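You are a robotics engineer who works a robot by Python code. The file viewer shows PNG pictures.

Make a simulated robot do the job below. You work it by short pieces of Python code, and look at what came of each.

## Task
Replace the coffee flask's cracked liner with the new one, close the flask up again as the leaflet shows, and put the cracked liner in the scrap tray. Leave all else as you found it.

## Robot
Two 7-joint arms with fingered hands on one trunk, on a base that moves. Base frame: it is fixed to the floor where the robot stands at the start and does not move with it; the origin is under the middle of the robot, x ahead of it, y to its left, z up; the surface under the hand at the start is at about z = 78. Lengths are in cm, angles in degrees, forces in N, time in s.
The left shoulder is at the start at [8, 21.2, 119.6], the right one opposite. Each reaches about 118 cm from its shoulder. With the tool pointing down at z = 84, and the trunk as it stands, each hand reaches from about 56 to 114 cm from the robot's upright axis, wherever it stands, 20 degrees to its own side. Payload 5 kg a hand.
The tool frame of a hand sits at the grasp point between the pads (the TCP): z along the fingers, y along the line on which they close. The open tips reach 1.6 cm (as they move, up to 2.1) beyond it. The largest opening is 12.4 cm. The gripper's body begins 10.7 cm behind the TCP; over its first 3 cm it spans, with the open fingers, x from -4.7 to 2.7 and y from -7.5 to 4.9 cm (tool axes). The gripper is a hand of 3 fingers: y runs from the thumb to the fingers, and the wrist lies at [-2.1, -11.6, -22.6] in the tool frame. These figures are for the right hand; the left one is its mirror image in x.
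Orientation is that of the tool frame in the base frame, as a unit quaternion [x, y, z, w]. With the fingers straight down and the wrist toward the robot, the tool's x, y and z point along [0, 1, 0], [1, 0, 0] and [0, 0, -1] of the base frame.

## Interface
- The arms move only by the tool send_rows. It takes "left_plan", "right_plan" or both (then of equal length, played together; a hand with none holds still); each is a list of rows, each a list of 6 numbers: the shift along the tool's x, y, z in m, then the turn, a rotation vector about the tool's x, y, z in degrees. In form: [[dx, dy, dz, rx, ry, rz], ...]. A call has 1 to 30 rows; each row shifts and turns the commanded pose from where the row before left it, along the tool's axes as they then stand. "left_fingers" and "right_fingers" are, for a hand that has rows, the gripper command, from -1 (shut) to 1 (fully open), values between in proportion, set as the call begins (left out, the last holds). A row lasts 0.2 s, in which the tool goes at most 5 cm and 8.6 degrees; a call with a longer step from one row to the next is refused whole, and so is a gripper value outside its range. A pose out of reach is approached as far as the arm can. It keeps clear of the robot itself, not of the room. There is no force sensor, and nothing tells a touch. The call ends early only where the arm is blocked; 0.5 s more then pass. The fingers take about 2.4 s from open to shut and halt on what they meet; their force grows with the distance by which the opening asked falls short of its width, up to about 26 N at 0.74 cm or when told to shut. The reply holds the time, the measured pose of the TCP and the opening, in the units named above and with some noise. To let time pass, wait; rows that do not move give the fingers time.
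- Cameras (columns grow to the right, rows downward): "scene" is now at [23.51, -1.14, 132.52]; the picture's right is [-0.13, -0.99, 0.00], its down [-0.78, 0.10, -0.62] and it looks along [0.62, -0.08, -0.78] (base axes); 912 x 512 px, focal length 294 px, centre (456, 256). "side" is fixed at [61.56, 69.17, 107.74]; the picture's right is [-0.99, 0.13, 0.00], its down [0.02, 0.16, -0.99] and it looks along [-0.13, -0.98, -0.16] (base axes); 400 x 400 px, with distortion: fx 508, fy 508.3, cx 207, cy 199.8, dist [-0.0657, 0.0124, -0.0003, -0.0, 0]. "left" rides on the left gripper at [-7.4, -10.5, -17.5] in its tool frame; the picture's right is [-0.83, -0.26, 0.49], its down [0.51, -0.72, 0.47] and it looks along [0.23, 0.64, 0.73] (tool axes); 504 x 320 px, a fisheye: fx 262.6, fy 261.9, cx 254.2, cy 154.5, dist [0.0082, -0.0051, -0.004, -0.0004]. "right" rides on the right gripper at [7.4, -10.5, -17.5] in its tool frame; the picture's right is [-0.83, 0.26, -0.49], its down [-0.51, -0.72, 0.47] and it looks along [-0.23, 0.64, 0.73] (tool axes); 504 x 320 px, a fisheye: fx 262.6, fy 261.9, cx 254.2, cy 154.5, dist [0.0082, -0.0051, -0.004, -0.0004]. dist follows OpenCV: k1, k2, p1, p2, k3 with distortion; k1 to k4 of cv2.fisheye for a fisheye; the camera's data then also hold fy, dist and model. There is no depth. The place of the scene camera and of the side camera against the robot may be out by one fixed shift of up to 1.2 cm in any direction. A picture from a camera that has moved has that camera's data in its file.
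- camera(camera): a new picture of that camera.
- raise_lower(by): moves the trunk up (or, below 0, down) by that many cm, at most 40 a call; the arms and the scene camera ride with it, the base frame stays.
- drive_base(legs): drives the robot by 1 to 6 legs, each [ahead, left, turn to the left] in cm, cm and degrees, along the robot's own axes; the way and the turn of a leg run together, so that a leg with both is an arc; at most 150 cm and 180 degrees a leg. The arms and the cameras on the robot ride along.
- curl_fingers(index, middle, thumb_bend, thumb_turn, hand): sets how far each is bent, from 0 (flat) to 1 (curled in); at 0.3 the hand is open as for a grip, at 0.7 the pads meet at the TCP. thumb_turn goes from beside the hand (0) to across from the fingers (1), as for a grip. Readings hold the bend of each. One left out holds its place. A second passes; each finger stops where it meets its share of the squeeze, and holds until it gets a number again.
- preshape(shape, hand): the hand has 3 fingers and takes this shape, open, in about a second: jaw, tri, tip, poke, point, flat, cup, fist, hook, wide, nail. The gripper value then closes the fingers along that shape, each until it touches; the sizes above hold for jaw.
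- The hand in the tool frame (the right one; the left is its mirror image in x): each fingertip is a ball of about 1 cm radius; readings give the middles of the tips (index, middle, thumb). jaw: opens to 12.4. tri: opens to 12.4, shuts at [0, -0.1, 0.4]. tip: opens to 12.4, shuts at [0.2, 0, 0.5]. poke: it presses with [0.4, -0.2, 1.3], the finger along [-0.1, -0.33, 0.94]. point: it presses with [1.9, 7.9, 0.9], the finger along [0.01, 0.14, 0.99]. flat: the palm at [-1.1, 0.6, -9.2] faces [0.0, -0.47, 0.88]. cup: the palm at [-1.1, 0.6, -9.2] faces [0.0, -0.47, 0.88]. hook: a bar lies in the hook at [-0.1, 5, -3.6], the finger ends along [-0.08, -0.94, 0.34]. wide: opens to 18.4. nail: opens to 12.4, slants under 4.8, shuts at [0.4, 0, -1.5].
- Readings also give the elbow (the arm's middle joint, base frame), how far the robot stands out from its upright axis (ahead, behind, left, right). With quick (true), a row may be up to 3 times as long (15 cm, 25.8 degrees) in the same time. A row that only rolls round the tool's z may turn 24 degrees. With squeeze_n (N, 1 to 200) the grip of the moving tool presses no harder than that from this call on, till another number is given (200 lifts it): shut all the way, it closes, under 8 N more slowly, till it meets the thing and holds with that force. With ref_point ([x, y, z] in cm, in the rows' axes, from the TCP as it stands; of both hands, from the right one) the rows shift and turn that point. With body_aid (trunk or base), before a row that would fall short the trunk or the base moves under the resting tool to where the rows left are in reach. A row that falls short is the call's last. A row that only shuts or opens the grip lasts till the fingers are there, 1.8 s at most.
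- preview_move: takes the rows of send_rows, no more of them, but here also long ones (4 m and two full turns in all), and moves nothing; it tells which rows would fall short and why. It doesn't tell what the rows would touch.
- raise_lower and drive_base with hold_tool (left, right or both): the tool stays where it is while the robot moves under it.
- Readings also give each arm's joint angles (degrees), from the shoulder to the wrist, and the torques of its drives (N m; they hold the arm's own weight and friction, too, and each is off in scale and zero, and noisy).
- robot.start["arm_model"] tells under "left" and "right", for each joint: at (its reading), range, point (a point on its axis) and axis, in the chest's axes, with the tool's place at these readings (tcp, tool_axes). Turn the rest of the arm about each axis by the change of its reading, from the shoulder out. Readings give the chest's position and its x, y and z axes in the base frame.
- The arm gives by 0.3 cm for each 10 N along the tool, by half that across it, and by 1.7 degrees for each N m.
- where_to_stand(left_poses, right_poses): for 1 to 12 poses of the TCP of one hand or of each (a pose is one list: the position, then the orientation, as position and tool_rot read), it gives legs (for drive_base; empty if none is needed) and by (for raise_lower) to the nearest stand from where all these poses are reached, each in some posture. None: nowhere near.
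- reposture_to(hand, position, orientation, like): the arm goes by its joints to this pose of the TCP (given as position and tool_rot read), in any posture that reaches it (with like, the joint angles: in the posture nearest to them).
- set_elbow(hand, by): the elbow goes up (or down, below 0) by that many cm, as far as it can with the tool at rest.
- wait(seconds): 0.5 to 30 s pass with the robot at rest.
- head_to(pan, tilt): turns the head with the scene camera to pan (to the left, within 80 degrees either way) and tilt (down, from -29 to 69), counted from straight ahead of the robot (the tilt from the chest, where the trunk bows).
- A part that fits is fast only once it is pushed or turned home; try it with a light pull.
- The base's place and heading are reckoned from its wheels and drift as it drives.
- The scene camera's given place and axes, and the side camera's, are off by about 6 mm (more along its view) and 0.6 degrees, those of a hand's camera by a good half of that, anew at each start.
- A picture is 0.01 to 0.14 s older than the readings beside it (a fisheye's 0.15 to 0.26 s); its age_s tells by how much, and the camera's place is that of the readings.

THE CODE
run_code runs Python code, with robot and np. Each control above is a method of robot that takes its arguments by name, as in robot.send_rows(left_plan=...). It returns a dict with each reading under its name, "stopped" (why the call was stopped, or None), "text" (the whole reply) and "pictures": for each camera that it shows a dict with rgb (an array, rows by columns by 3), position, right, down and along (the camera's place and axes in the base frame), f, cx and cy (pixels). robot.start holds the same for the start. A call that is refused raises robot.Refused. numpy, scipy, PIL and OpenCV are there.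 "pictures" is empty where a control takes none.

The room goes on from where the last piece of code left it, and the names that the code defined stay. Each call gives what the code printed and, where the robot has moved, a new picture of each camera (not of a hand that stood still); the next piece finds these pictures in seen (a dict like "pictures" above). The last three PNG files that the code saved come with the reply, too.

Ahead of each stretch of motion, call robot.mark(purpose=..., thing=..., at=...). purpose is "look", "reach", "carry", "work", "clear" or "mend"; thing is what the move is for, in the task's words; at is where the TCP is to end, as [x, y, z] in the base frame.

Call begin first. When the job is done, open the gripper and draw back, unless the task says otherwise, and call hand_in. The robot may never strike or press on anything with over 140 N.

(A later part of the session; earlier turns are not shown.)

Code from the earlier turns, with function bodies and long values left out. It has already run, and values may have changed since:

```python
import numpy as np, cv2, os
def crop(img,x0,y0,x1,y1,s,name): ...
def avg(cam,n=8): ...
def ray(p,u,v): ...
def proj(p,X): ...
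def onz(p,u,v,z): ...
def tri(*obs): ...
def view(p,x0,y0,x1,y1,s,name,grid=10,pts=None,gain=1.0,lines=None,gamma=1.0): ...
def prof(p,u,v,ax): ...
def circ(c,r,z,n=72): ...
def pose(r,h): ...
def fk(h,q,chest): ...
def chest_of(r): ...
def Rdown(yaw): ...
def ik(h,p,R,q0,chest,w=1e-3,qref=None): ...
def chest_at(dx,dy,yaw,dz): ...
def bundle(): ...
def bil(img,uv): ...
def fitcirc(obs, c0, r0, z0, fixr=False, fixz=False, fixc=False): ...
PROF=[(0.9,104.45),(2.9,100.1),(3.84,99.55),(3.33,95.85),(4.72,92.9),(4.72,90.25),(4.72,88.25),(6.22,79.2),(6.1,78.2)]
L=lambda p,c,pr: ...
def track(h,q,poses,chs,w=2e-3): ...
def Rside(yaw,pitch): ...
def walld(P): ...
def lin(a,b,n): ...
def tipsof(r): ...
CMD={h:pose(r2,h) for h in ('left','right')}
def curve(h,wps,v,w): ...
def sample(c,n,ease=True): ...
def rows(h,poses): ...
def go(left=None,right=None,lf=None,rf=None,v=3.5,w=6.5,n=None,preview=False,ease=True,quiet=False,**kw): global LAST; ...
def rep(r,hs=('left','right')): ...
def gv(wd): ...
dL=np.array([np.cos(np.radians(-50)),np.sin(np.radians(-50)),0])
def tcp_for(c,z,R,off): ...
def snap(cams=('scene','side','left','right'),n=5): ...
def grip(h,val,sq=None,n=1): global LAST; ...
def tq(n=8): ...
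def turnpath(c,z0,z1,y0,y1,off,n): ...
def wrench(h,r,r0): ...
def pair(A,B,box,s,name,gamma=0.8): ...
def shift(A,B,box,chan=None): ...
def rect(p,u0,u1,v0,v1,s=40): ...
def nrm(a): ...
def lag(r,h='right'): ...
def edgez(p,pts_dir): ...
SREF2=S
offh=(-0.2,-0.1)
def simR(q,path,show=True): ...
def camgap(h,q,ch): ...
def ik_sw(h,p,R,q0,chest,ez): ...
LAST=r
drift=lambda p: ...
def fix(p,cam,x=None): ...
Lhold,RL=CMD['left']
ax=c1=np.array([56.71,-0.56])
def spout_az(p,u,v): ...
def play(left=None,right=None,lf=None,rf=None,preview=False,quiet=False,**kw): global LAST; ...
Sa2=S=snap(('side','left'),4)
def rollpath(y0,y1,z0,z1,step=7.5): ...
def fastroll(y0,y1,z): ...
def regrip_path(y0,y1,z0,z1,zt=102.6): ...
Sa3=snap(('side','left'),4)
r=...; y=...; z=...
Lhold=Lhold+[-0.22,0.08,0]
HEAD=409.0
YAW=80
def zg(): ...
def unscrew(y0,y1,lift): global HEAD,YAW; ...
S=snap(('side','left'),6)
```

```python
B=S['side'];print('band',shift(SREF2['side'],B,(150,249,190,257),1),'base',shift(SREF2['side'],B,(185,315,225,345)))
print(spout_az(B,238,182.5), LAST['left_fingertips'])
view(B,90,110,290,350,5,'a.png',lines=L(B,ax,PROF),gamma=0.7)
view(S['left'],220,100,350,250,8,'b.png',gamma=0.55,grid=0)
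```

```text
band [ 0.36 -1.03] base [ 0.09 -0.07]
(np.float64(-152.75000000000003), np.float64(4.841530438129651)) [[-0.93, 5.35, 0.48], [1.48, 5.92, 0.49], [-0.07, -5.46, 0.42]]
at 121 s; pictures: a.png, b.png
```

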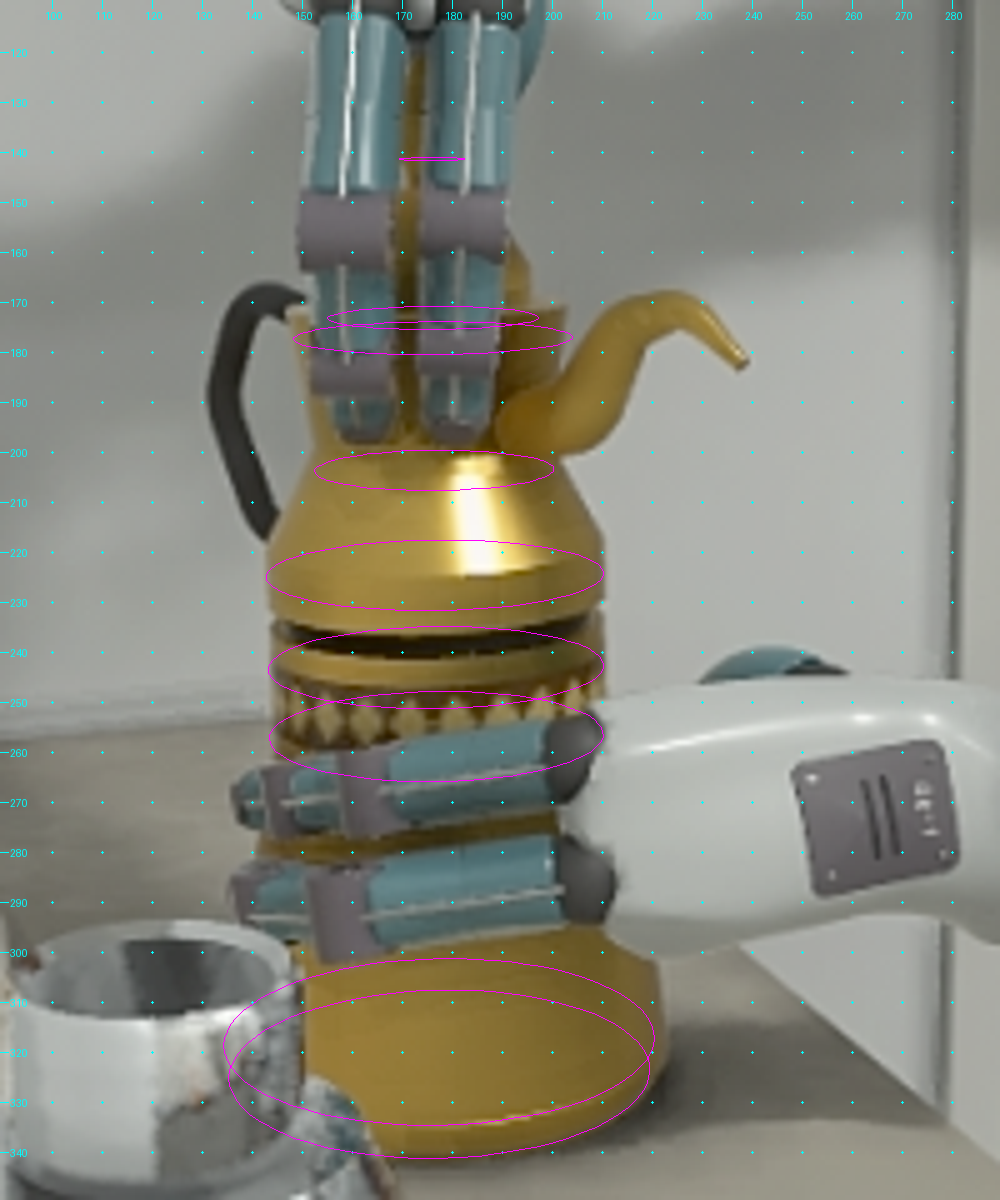

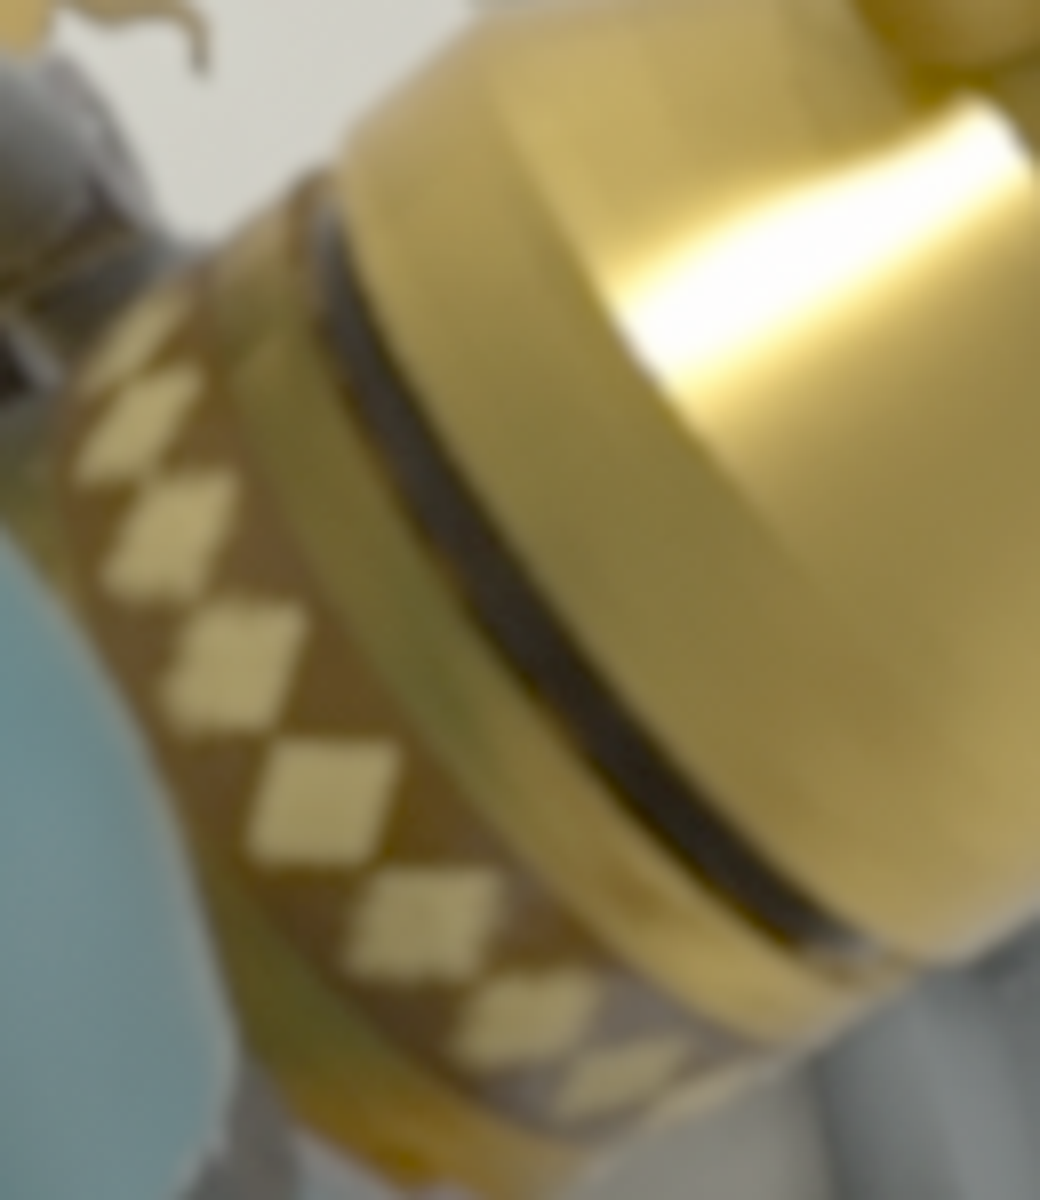

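```python
HEAD=585.0
Lhold=Lhold+[0.08,0.1,-0.25]
r=play(right=[(tcp_for(c1,zg()-0.3,Rdown(YAW),offh),Rdown(YAW))]*2,left=[(Lhold,RL)])
r=robot.set_elbow(hand='right',by=-5); LAST=r; rep(r)
if not unscrew(3,82,False): unscrew(-17,81,True)
rep(LAST)
S=snap(('side','left'),6)
B=S['side'];print('band',shift(SREF2['side'],B,(150,249,190,257),1),'base',shift(SREF2['side'],B,(185,315,225,345)))
view(B,90,110,290,350,5,'a.png',lines=L(B,ax,PROF),gamma=0.7)
pair(Sa3['left'],S['left'],(200,0,504,260),3,'b.png')
```

```text
t 122.1 left p [56.88 -0.95 86.4 ] err [ 0.1  -0.29  0.25] rot [-0.1 -0.1  0.1] w 9.02 elbow [-2.21, 35.18, 89.39] q [16.5, -1.2, -36.4, 88.1, -57.6, -27.4, 144.4] tq [15.93, -7.9, 2.77, 13.62, -0.47, -0.98, -0.29]
t 122.1 right p [56.48  0.1  98.67] err [-0.05  0.53  0.63] rot [ 0.3 -0.3 -0.2] w 5.71 elbow [20.16, -36.19, 117.96] q [65.2, 45.8, -57.5, 91.8, 92.8, -69.0, -46.7] tq [32.16, 10.12, 15.71, 1.21, -1.09, 1.22, -0.61]
t 123.2 left p [56.92 -0.97 86.43] err [ 0.14 -0.31  0.28] rot [-0.1  0.1  0. ] w 9.02 elbow [-2.21, 35.18, 89.39] q [16.6, -1.1, -36.5, 88.2, -57.3, -27.5, 144.3] tq [16.53, -8.63, 3.27, 13.78, -0.63, -0.81, -0.17]
t 123.2 right p [ 5.662e+01 -3.000e-02  9.861e+01] err [0.09 0.4  0.57] rot [ 0.4 -0.3 -0.1] w 5.71 elbow [19.23, -34.01, 113.08] q [57.3, 41.2, -44.3, 91.7, 85.8, -76.9, -47.0] tq [30.86, 12.02, 13.72, 3.2, -1.42, 0.67, -0.56]
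grip 6.18 lag0 -0.3
yaw 23 head 605 lag 0.44 z [57.08, -0.14, 98.64] left [57.03, -0.79, 86.37] wall 16.7
yaw 42 head 624 lag 0.32 z [56.97, -0.12, 98.77] left [57.01, -0.97, 86.35] wall 15.6
yaw 62 head 644 lag 0.38 z [56.99, -0.05, 98.73] left [57.05, -1.01, 86.37] wall 16.3
yaw 82 head 664 lag 0.19 z [56.87, -0.1, 98.94] left [56.98, -1.01, 86.51] wall 17.3
grip 5.88 lag0 -0.32
yaw 3 head 684 lag 0.44 z [57.16, -0.32, 98.72] left [57.06, -0.92, 86.45] wall 17.7
yaw 22 head 703 lag 0.37 z [56.98, -0.16, 98.8] left [56.95, -0.95, 86.44] wall 15.6
yaw 42 head 723 lag 0.34 z [56.95, -0.13, 98.85] left [56.99, -0.99, 86.46] wall 14.8
yaw 61 head 742 lag 0.25 z [56.9, -0.03, 98.96] left [57.1, -0.97, 86.54] wall 15.0
yaw 81 head 762 lag 0.13 z [56.81, -0.18, 99.09] left [57.04, -1.0, 86.51] wall 16.4
t 145.6 left p [57.04 -1.   86.51] err [ 0.26 -0.34  0.36] rot [-0.   0.   0.1] w 9.12 elbow [-1.97, 34.99, 89.56] q [16.7, -1.2, -36.4, 88.2, -57.4, -27.6, 144.2] tq [13.58, -7.37, 2.19, 12.71, -0.4, -1.15, -0.26]
t 145.6 right p [56.81 -0.18 99.09] err [0.28 0.25 0.19] rot [ 0.7 -0.3 -0.1] w 5.76 elbow [19.48, -34.61, 114.51] q [59.7, 42.8, -47.9, 91.8, 88.0, -74.6, -46.8] tq [38.18, 8.55, 18.37, 3.78, 0.05, 1.37, -0.14]
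band [-0.07 -0.19] base [ 0.23 -0.45]
at 146 s; pictures: scene, side, a.png, b.png
```

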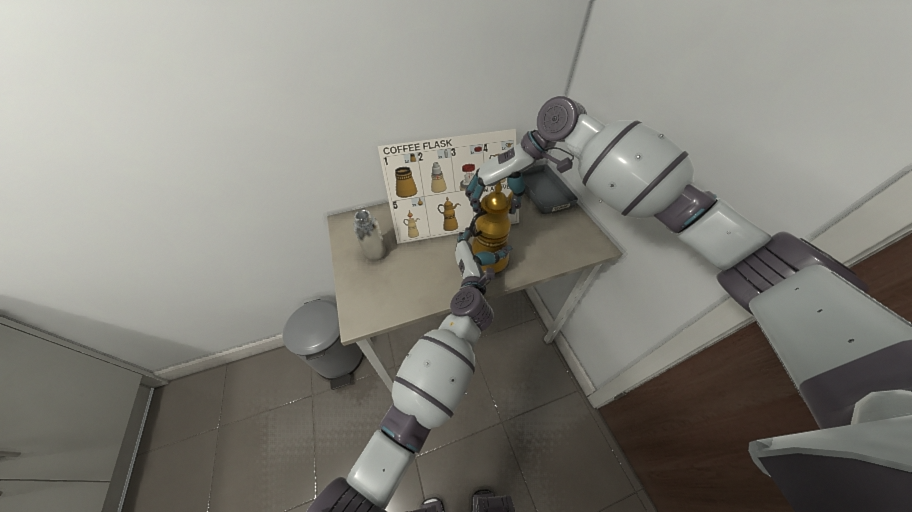

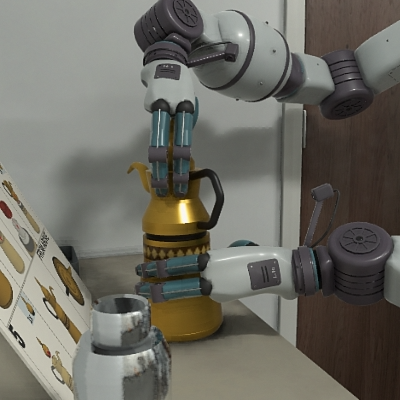

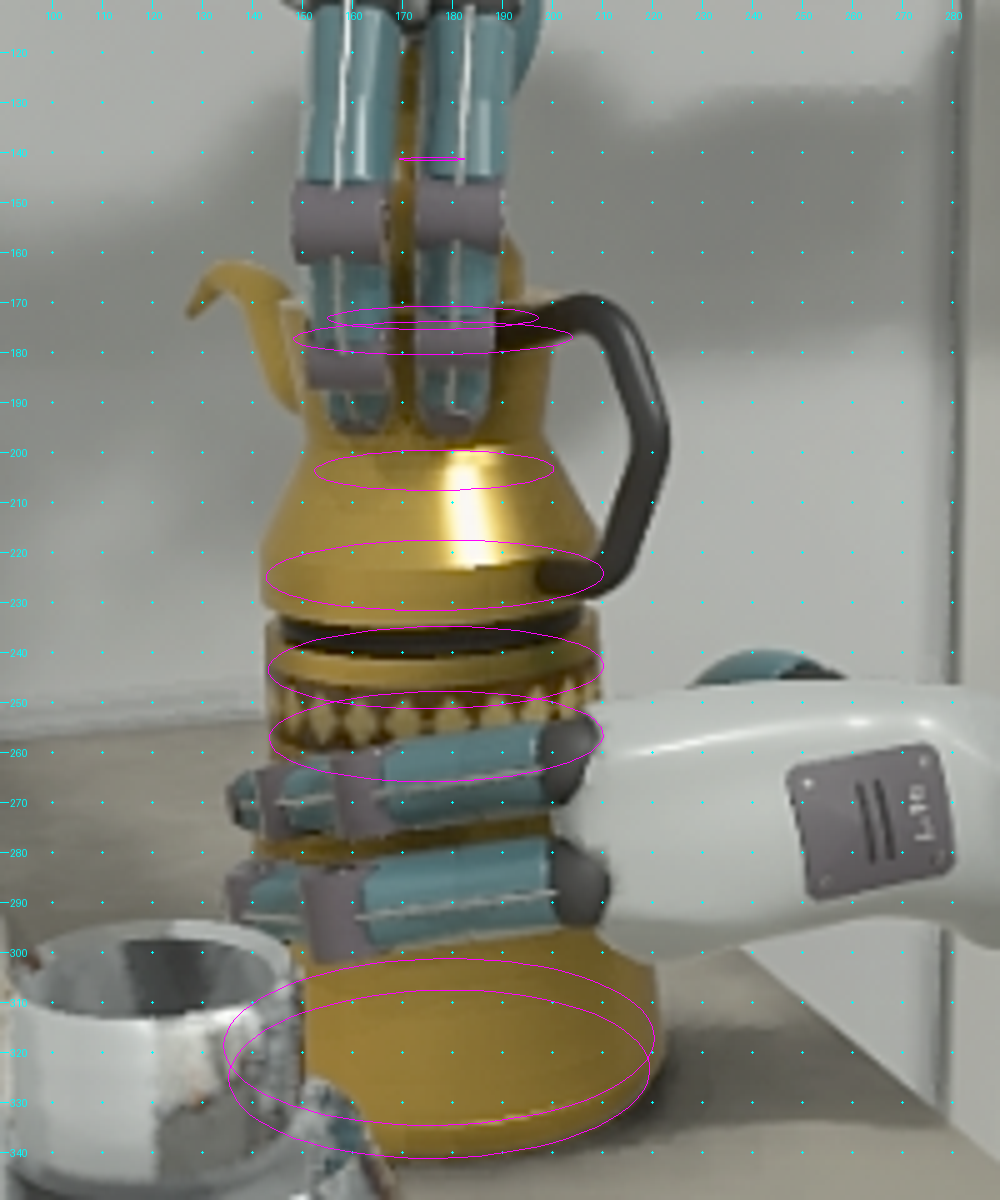

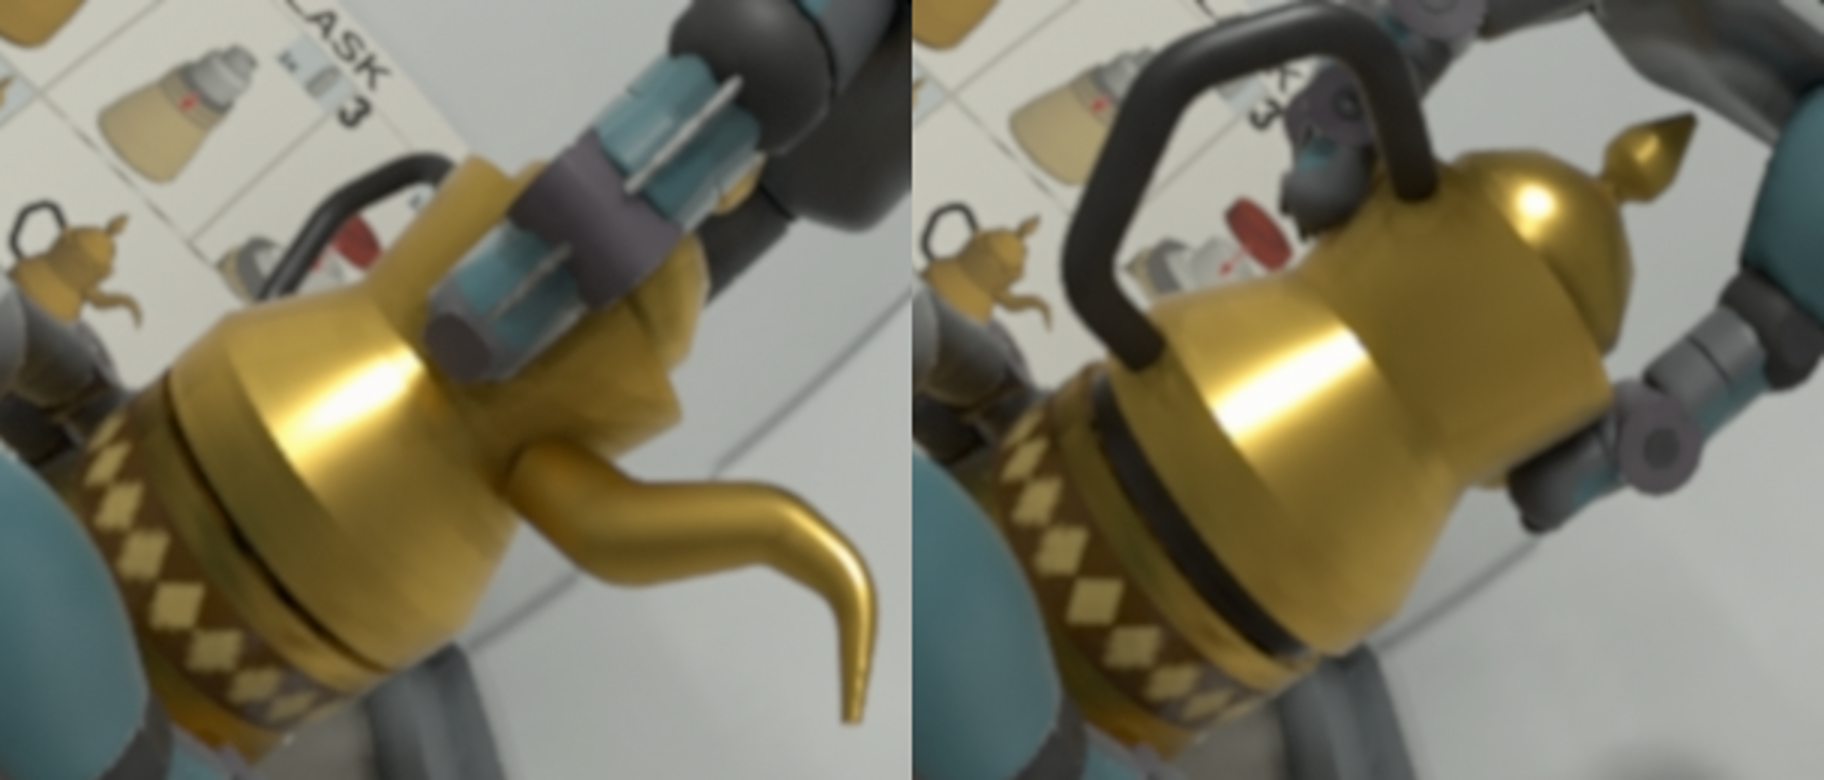

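```python
Sg=S
p,R=CMD['right']
r=play(right=[(p+[0,0,0.3],R),(p+[0,0,0.6],R)]); rep(r,['left'])
S=snap(('side','left'),4)
pair(Sg['side'],S['side'],(110,150,250,350),5,'a.png')
pair(Sg['left'],S['left'],(200,60,400,260),3.5,'b.png')
```

```text
t 146.2 right p [56.92 -0.18 99.03] err [ 0.39  0.25 -0.47] rot [ 0.6 -0.2 -0.1] w 5.76 elbow [19.57, -34.6, 114.68] q [59.9, 42.8, -47.9, 91.7, 88.2, -74.9, -46.7] tq [42.09, 9.44, 21.05, 7.86, 1.36, 1.62, -0.07]
t 146.2 left p [57.07 -1.03 86.53] err [ 0.29 -0.37  0.38] rot [-0.   0.   0.1] w 9.13 elbow [-1.98, 35.09, 89.28] q [16.8, -1.1, -36.5, 88.4, -57.2, -27.7, 144.0] tq [13.94, -6.73, 2.13, 12.1, -0.34, -1.19, -0.37]
at 146 s; pictures: scene, side, a.png, b.png
```

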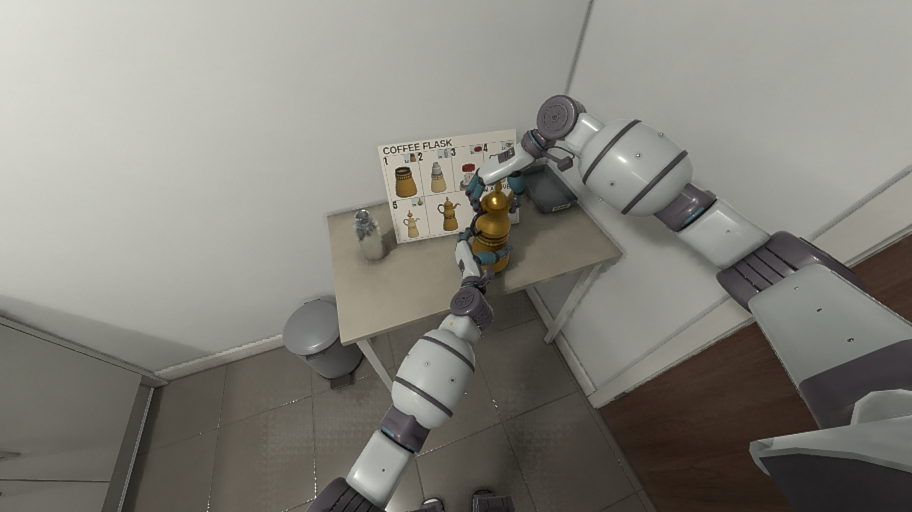

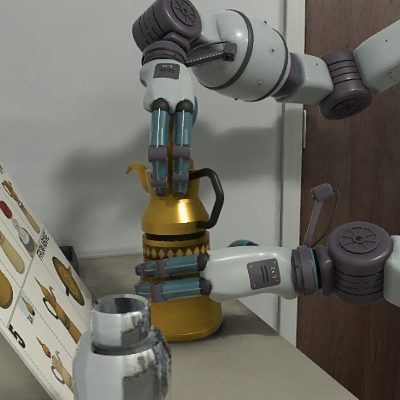

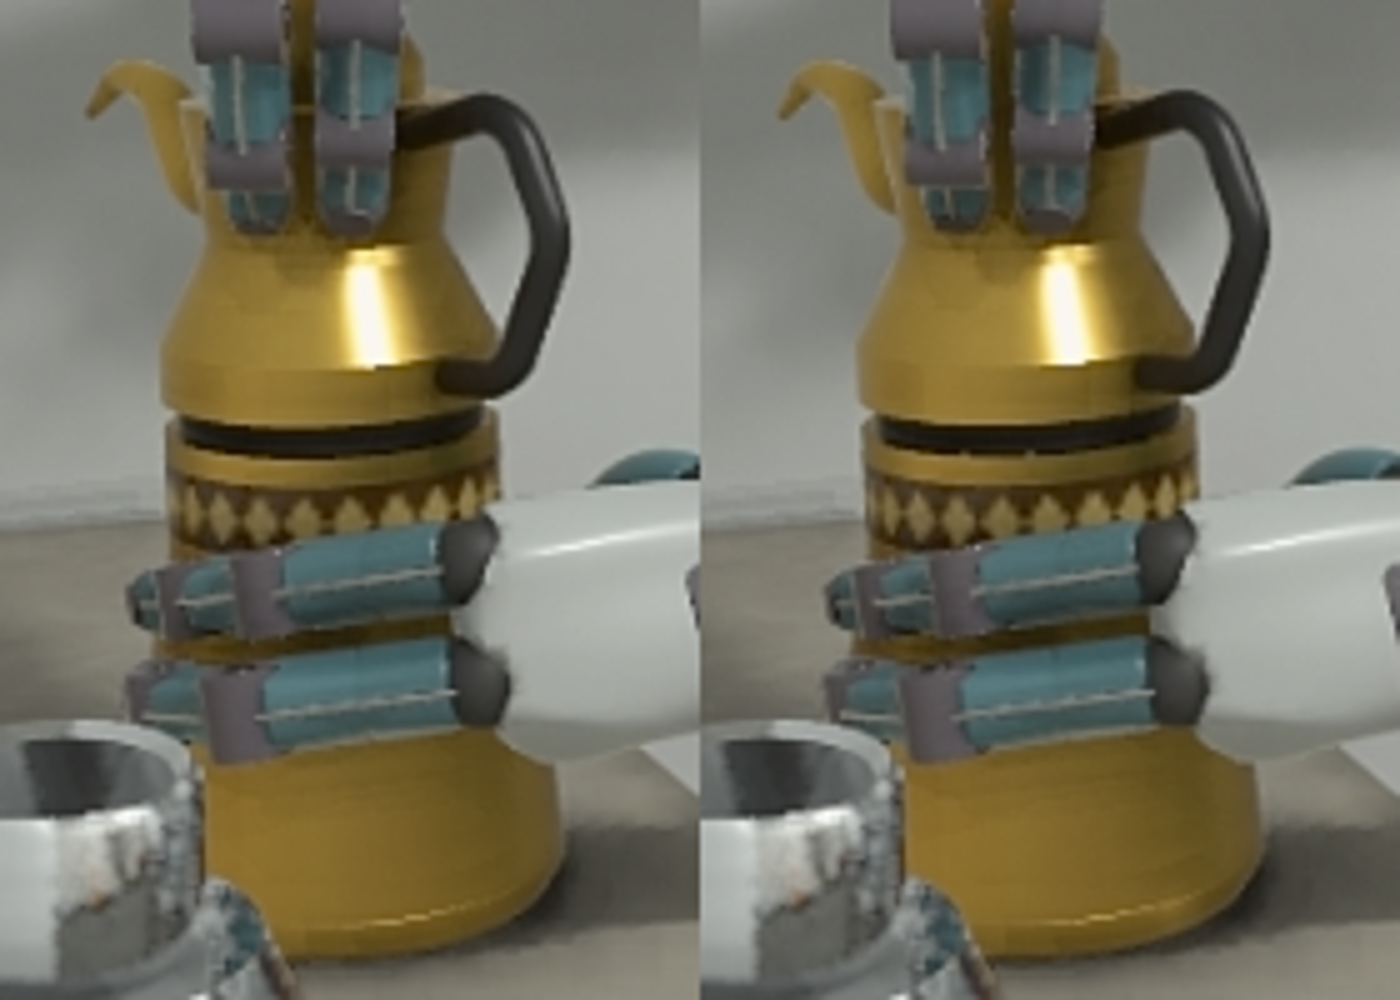

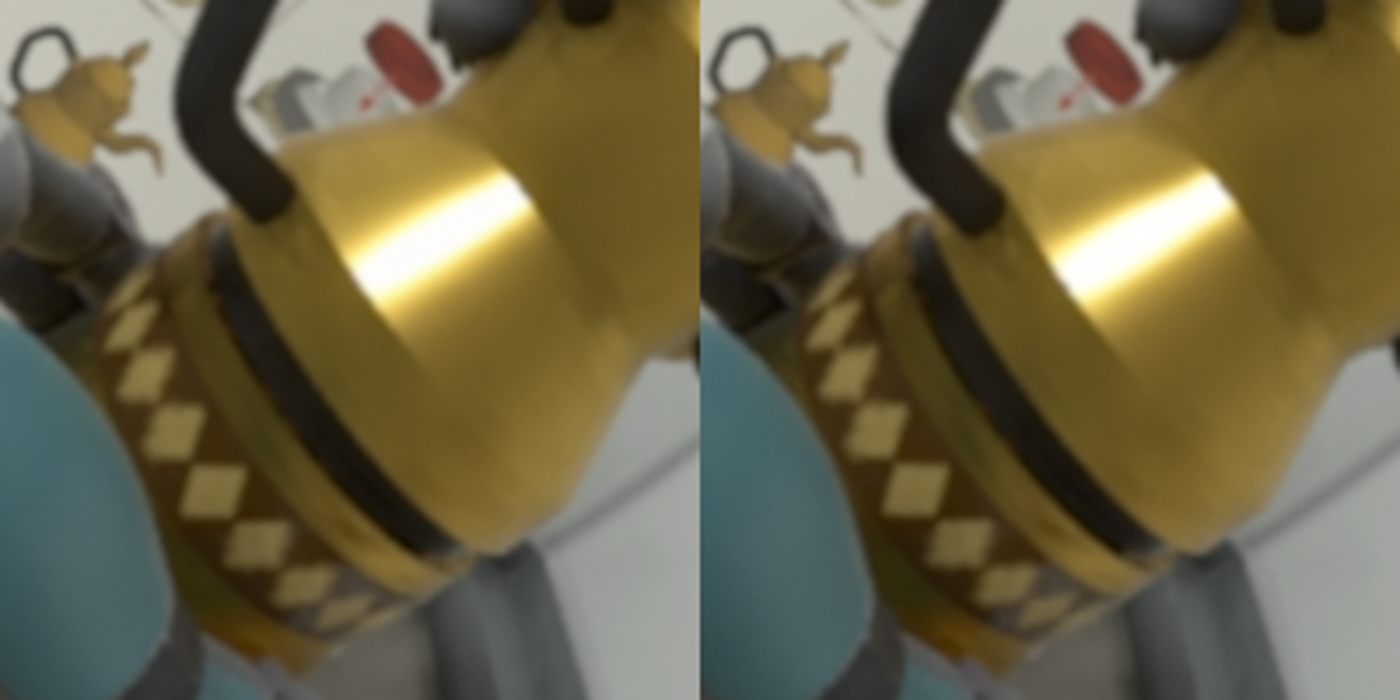

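```python
def gap(B,u0=160,u1=182):
    I=B['rgb'][228:247,u0:u1].astype(float)/255
    g=(I[...,0]**2.2).mean(1)
    top=g[:3].mean(); 
    return np.round(g/top,2)
for n,B in (('0',SREF2),('129',Sa2),('310',Sa3),('753',Sg),('now',S)):
    g=gap(B['side']); print(n,g.tolist())
def gapL(B,az=175):
    p=B['left']; zs=np.arange(89.5,94,0.04); out=[]
    for a in np.radians(np.arange(az-15,az+15,2)):
        X=np.stack([ax[0]+4.7*np.cos(a)+0*zs,ax[1]+4.7*np.sin(a)+0*zs,zs],1); out.append(bil(p['rgb'],proj(p,X))[:,0])
    return zs,np.mean(out,0)
import matplotlib; matplotlib.use('Agg'); import matplotlib.pyplot as plt
plt.figure(figsize=(11,6))
for n,B in (('0',SREF2),('129',Sa2),('310',Sa3),('753',Sg),('now',S)):
    plt.plot(*gapL(B),label=n)
plt.legend(); plt.grid(); plt.savefig('a.png')
```

```text
0 [1.02, 0.99, 0.99, 0.82, 0.62, 0.61, 0.59, 0.62, 0.61, 0.62, 0.63, 0.68, 0.71, 0.78, 0.86, 0.78, 0.77, 0.77, 0.74]
129 [1.05, 1.05, 0.91, 0.65, 0.64, 0.62, 0.64, 0.62, 0.6, 0.59, 0.62, 0.64, 0.63, 0.55, 0.1, 0.32, 0.48, 0.43, 0.41]
310 [1.38, 0.82, 0.8, 0.79, 0.77, 0.77, 0.76, 0.75, 0.75, 0.8, 0.78, 0.79, 0.4, 0.01, 0.03, 0.4, 0.57, 0.53, 0.5]
753 [1.03, 0.99, 0.98, 1.01, 1.07, 1.04, 1.08, 0.27, 0.02, 0.02, 0.01, 0.02, 0.02, 0.09, 0.85, 0.77, 0.71, 0.68, 0.66]
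now [1.01, 0.99, 1.0, 1.06, 1.04, 1.04, 1.0, 0.03, 0.02, 0.01, 0.01, 0.02, 0.04, 0.46, 0.77, 0.73, 0.68, 0.65, 0.64]
Traceback (most recent call last):
  File "code52", line 14, in <module>
    import matplotlib; matplotlib.use('Agg'); import matplotlib.pyplot as plt
    ^^^^^^^^^^^^^^^^^
ModuleNotFoundError: No module named 'matplotlib'
at 146 s; pictures: none, as the robot has not moved
```

```python
HEAD=755.0
def zg(): return 97.8+HEAD/360*0.4
r=play(right=[(tcp_for(c1,zg()+0.2,Rdown(YAW),offh),Rdown(YAW))]*2,left=[(Lhold+[0,0,0.2],RL)],rf=gv(9.2),lf=gv(10.8))
r=play(right=fastroll(YAW,-8,zg()),left=[(Lhold+[0,0,0.25],RL)]); YAW=-8
S=snap(('side','left'),4)
B=S['side'];print('band',shift(SREF2['side'],B,(150,249,190,257),1),'base',shift(SREF2['side'],B,(185,315,225,345)))
view(B,90,110,290,350,5,'a.png',lines=L(B,ax,PROF),gamma=0.7,pts=proj(B,tipsof(r)))
view(S['left'],100,0,504,320,3,'b.png',lines=L(S['left'],ax,PROF),pts=proj(S['left'],tipsof(r)),gamma=0.8,grid=20)
```

```text
t 147.1 left p [57.01 -0.75 86.27] err [ 0.23 -0.09 -0.08] rot [0.1 0.  0.1] w 9.6 elbow [-2.1, 35.38, 89.39] q [16.6, -0.9, -36.4, 88.3, -57.2, -27.5, 144.1] tq [20.6, -12.29, 1.52, 18.42, -0.68, 0.5, 0.04]
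t 147.1 right p [56.84 -0.28 99.39] err [0.31 0.15 0.55] rot [ 0.1 -0.4  0.1] w 6.71 elbow [19.4, -34.9, 115.22] q [60.5, 43.1, -48.9, 91.7, 88.2, -74.6, -46.6] tq [33.64, 7.19, 15.72, 3.99, 0.54, 0.72, -0.05]
t 149.2 left p [56.97 -0.81 86.24] err [ 0.19 -0.15 -0.16] rot [0.1 0.  0.1] w 10.75 elbow [-2.26, 35.16, 89.22] q [16.5, -0.9, -36.5, 88.4, -57.2, -27.5, 144.1] tq [21.24, -13.08, 0.99, 18.56, -0.78, 0.71, 0.09]
t 149.2 right p [57.31 -0.27 99.04] err [0.47 0.11 0.4 ] rot [ 0.1 -0.4 -0.5] w 9.21 elbow [17.03, -32.5, 109.68] q [51.8, 39.7, -46.7, 111.6, 26.7, -88.4, 56.4] tq [28.37, 4.76, 14.05, 5.16, -0.91, 1.01, -0.21]
band [-0.17  0.22] base [0.45 0.76]
at 149 s; pictures: scene, right, left, side, a.png, b.png
```

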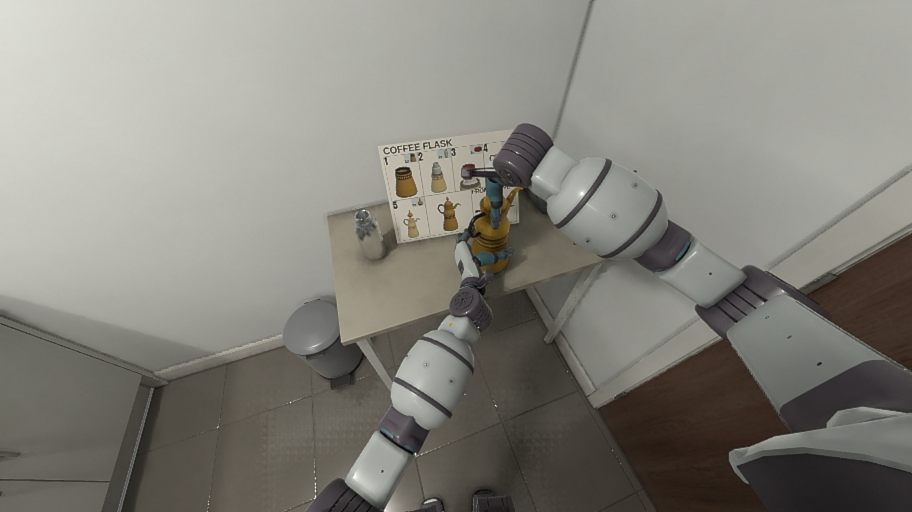

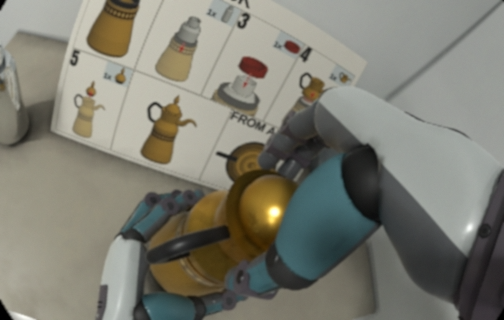

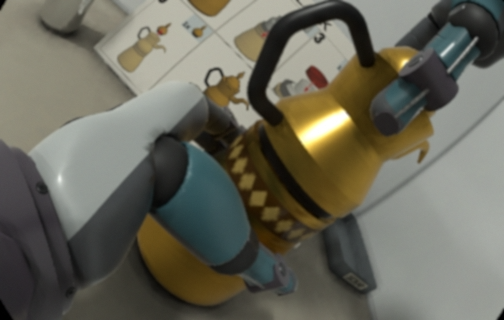

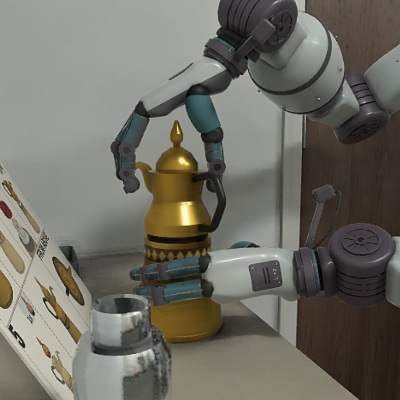

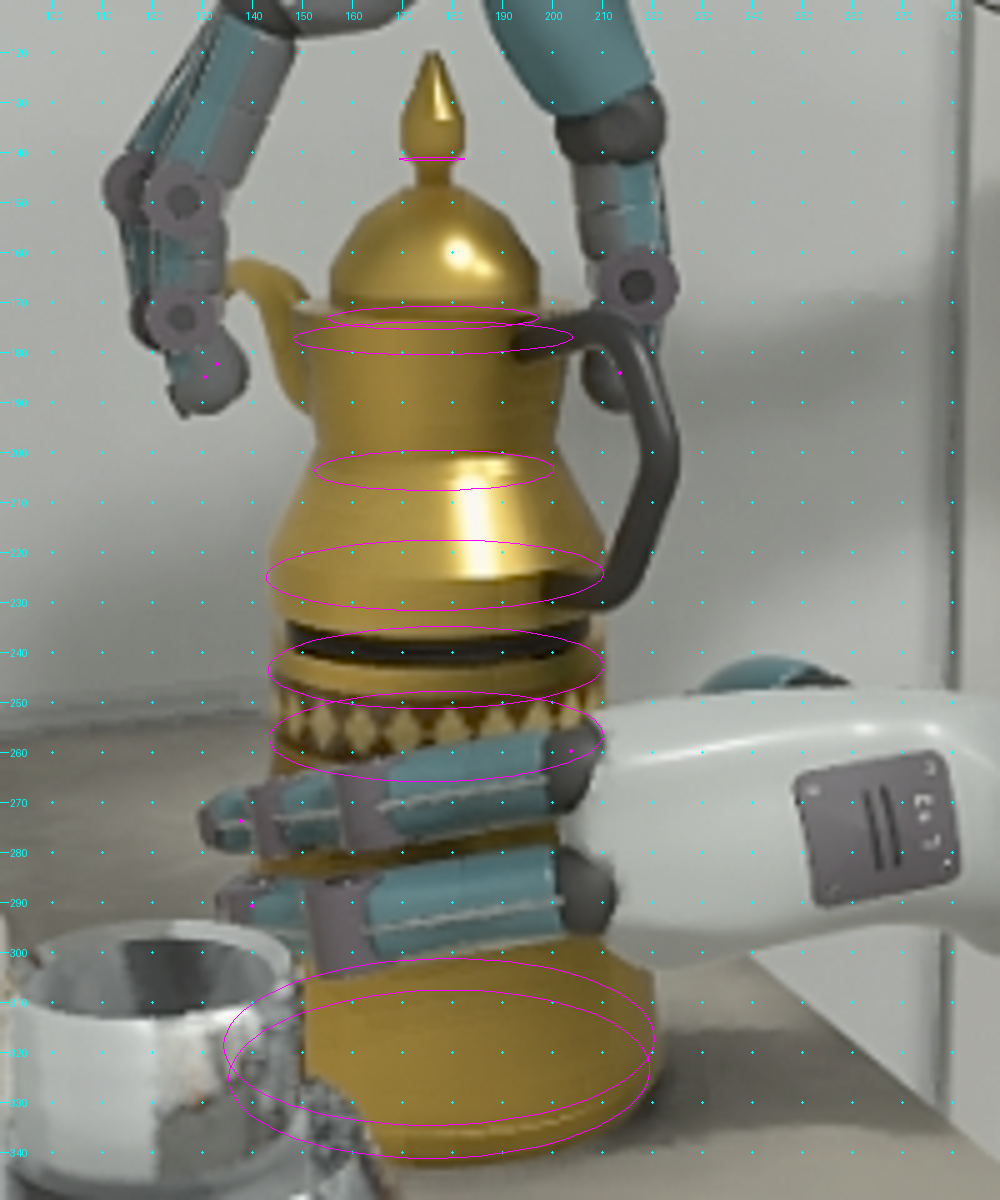

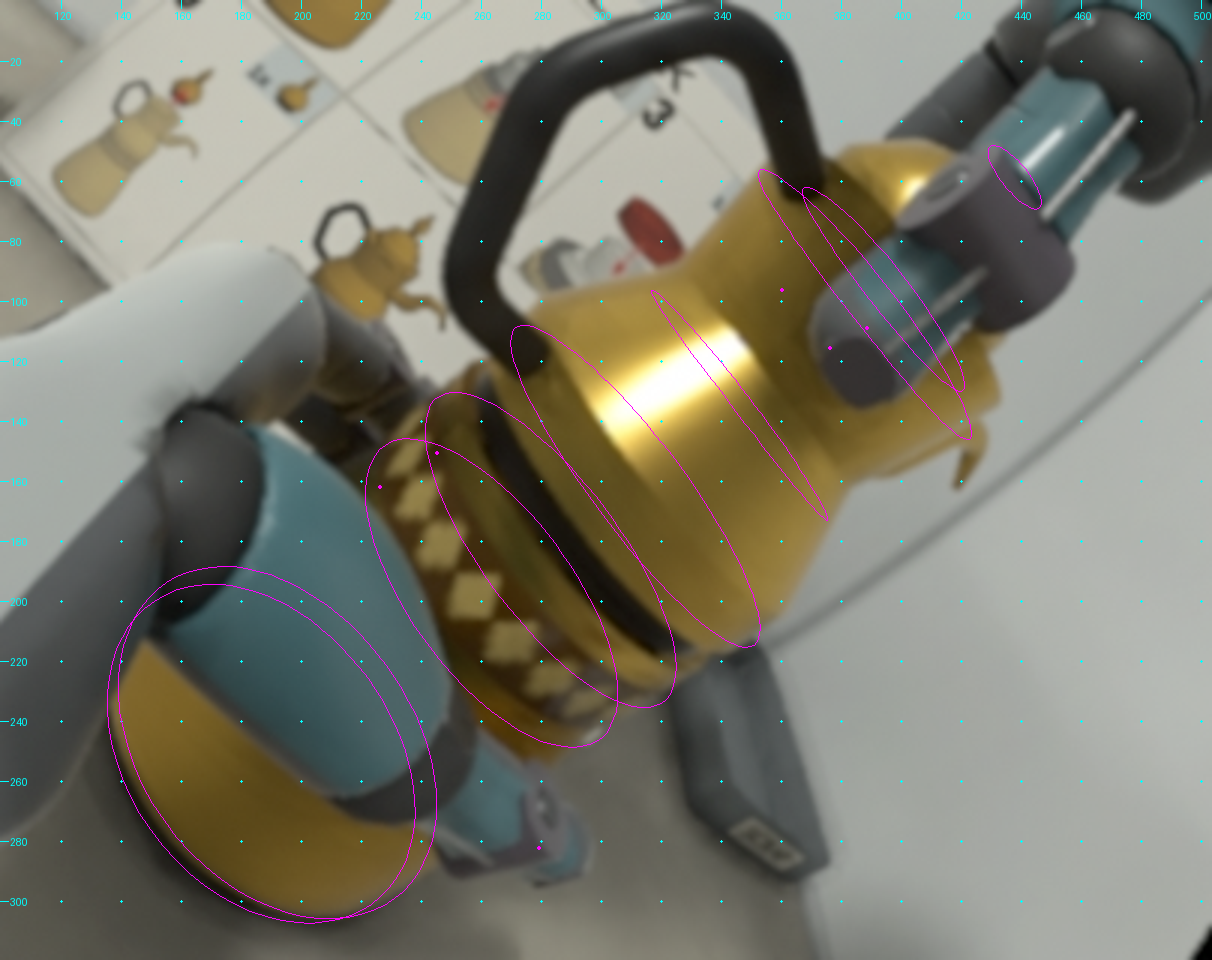

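```python
def gold(I): 
    I=I.astype(np.float32); return (I[...,0]-I[...,2])/(I[...,0]+I[...,2]+10)
def red(I):
    I=I.astype(np.float32); return (I[...,0]-I[...,1])/(I[...,0]+I[...,1]+10)
def lum(I): return I.astype(np.float32).mean(-1)/100
def sil(p,c,r,zs,feat=gold,rng=0.8,sign=1):
    d=np.array(c)-p['position'][:2]; D=np.linalg.norm(d); d/=D; n=np.array([-d[1],d[0]])
    ts=np.arange(-rng,rng,0.02); res=[]
    for s in (1,-1):
        acc=0
        for z,rr in zip(np.atleast_1d(zs),np.broadcast_to(r,np.shape(np.atleast_1d(zs)))):
            u=s*n*np.sqrt(1-(rr/D)**2)-d*rr/D
            X=np.c_[np.array(c)+np.outer(rr+ts,u),np.full(len(ts),z)]
            acc=acc+feat(bil(p['rgb'],proj(p,X)))
        g=-np.gradient(acc)*sign if sign else np.abs(np.gradient(acc))
        g=np.convolve(g,np.ones(7)/7,'same'); i=g.argmax(); m=(g>0.6*g[i])&(abs(ts-ts[i])<0.25); res.append((ts[m]*g[m]).sum()/g[m].sum())
    return n,(res[0]-res[1])/2,(res[0]+res[1])/2
def axfit(obs,c):
    A=[];b=[]
    for p,r,zs,kw in obs:
        n,o,dr=sil(p,c,r,zs,**kw); A.append(n); b.append(o); print('  n',n.round(2),'off',round(o,2),'dr',round(dr,2))
    return np.array(c)+np.linalg.lstsq(np.array(A),np.array(b),rcond=None)[0]
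g=0.84
print(axfit([(S['side'],4.72,[92.0+g,92.3+g,92.6+g],{}),(S['left'],[4.25,4.0,3.8],[94.0+g,94.5+g,95+g],{})],ax))
print('ref',axfit([(SREF2['side'],4.72,[92.0,92.3,92.6],{}),(SREF2['left'],[4.25,4.0,3.8],[94.0,94.5,95],{})],ax))
print(axfit([(S['side'],4.72,[90.9,91.2],{}),(S['left'],6.2,[79.2,79.6],{})],ax))
def sync(h,r=None,rot=False):
    r=LAST if r is None else r; p,R=pose(r,h); CMD[h]=(p,R if rot else CMD[h][1])
```

```text
n [ 1.   -0.08] off -0.0 dr -0.18
  n [0.27 0.96] off 0.16 dr -0.19
[56.71919603 -0.39151539]
  n [ 1.   -0.07] off -0.09 dr -0.12
  n [0.26 0.97] off -0.03 dr -0.26
ref [56.62419796 -0.5632783 ]
  n [ 1.   -0.08] off -0.08 dr -0.05
  n [0.27 0.96] off 0.03 dr -0.3
[56.63750087 -0.50699353]
at 149 s; pictures: none, as the robot has not moved
```

```python
ax=c1=np.array([56.68,-0.42])
sync('right'); sync('left')
Lhold=np.r_[ax,86.3]+0.35*dL
r=play(right=[(tcp_for(c1,zg(),Rdown(YAW),offh),Rdown(YAW))]*4,left=[(Lhold,RL)],rf=-1,lf=-1)
if r['right_width']>6.15: r=play(right=[CMD['right']]*2)
def stroke(y1,dz=0.0,step=7.8):
    global HEAD,YAW
    z0=CMD['right'][0][2]; HEAD+=y1-YAW
    n=int(np.ceil(abs(y1-YAW)/step)); w=np.ones(n+1); w[0]=w[-1]=0.5; t=np.cumsum(w)/w.sum()
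    P=[(tcp_for(c1,z0+(zg()+dz-z0)*f,Rdown(YAW+(y1-YAW)*f),offh),Rdown(YAW+(y1-YAW)*f)) for f in t]
    YAW=y1; r=play(right=P); print('HEAD',HEAD,'wall',walld(r['right_elbow']).round(1)); return r
def gapcm(B):
    I=(B['rgb'][222:247,165:185,0].astype(float)/255)**2.2; g=I.mean(1); i=g.argmin()
    a=i; 
    while a>1 and g[a]<0.5*np.median(g[:6]): a-=1
    b=i
    while b<len(g)-2 and g[b]<0.35*np.median(g[:6]): b+=1
    ta,tb=g[a-1],g[b+1]
    return round(float((b-a-1+max(0,1-g[a]/ta)+max(0,1-g[b]/tb))/7.75),2)
r=stroke(82,0.2)
S=snap(('side','left'),4); B=S['side']; print('gap',gapcm(B),'expected',round(HEAD/900,2),gapcm(Sg['side']),gapcm(Sa3['side']))
view(B,90,110,290,350,5,'a.png',lines=L(B,ax,PROF),gamma=0.7)
```

```text
t 151.1 left p [56.93 -0.84 86.47] err [ 0.03 -0.15  0.17] rot [ 0.1 -0.   0.1] w 9.39 elbow [-2.15, 35.31, 89.25] q [16.5, -0.7, -36.5, 88.7, -56.8, -27.6, 143.8] tq [20.52, -12.79, 0.73, 18.9, -0.71, 0.54, 0.02]
t 151.1 right p [56.66 -0.29 98.57] err [-0.15 -0.05 -0.07] rot [-0.1 -0.2 -0.4] w 6.04 elbow [17.13, -32.89, 109.3] q [51.2, 40.0, -46.9, 112.4, 26.2, -88.4, 56.7] tq [28.53, 5.7, 15.5, 7.86, -0.87, 1.02, -0.14]
t 154.3 right p [56.46 -0.12 98.72] err [-0.04  0.17 -0.22] rot [ 0.2 -0.1 -0. ] w 5.95 elbow [19.64, -35.35, 115.1] q [61.0, 43.8, -50.4, 91.9, 89.6, -73.7, -47.6] tq [33.69, 7.64, 16.97, 6.01, 1.68, 0.51, 0.11]
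HEAD 845.0 wall [15.7]
gap 1.04 expected 0.94 0.9 2.06
at 154 s; pictures: scene, right, left, side, a.png
```

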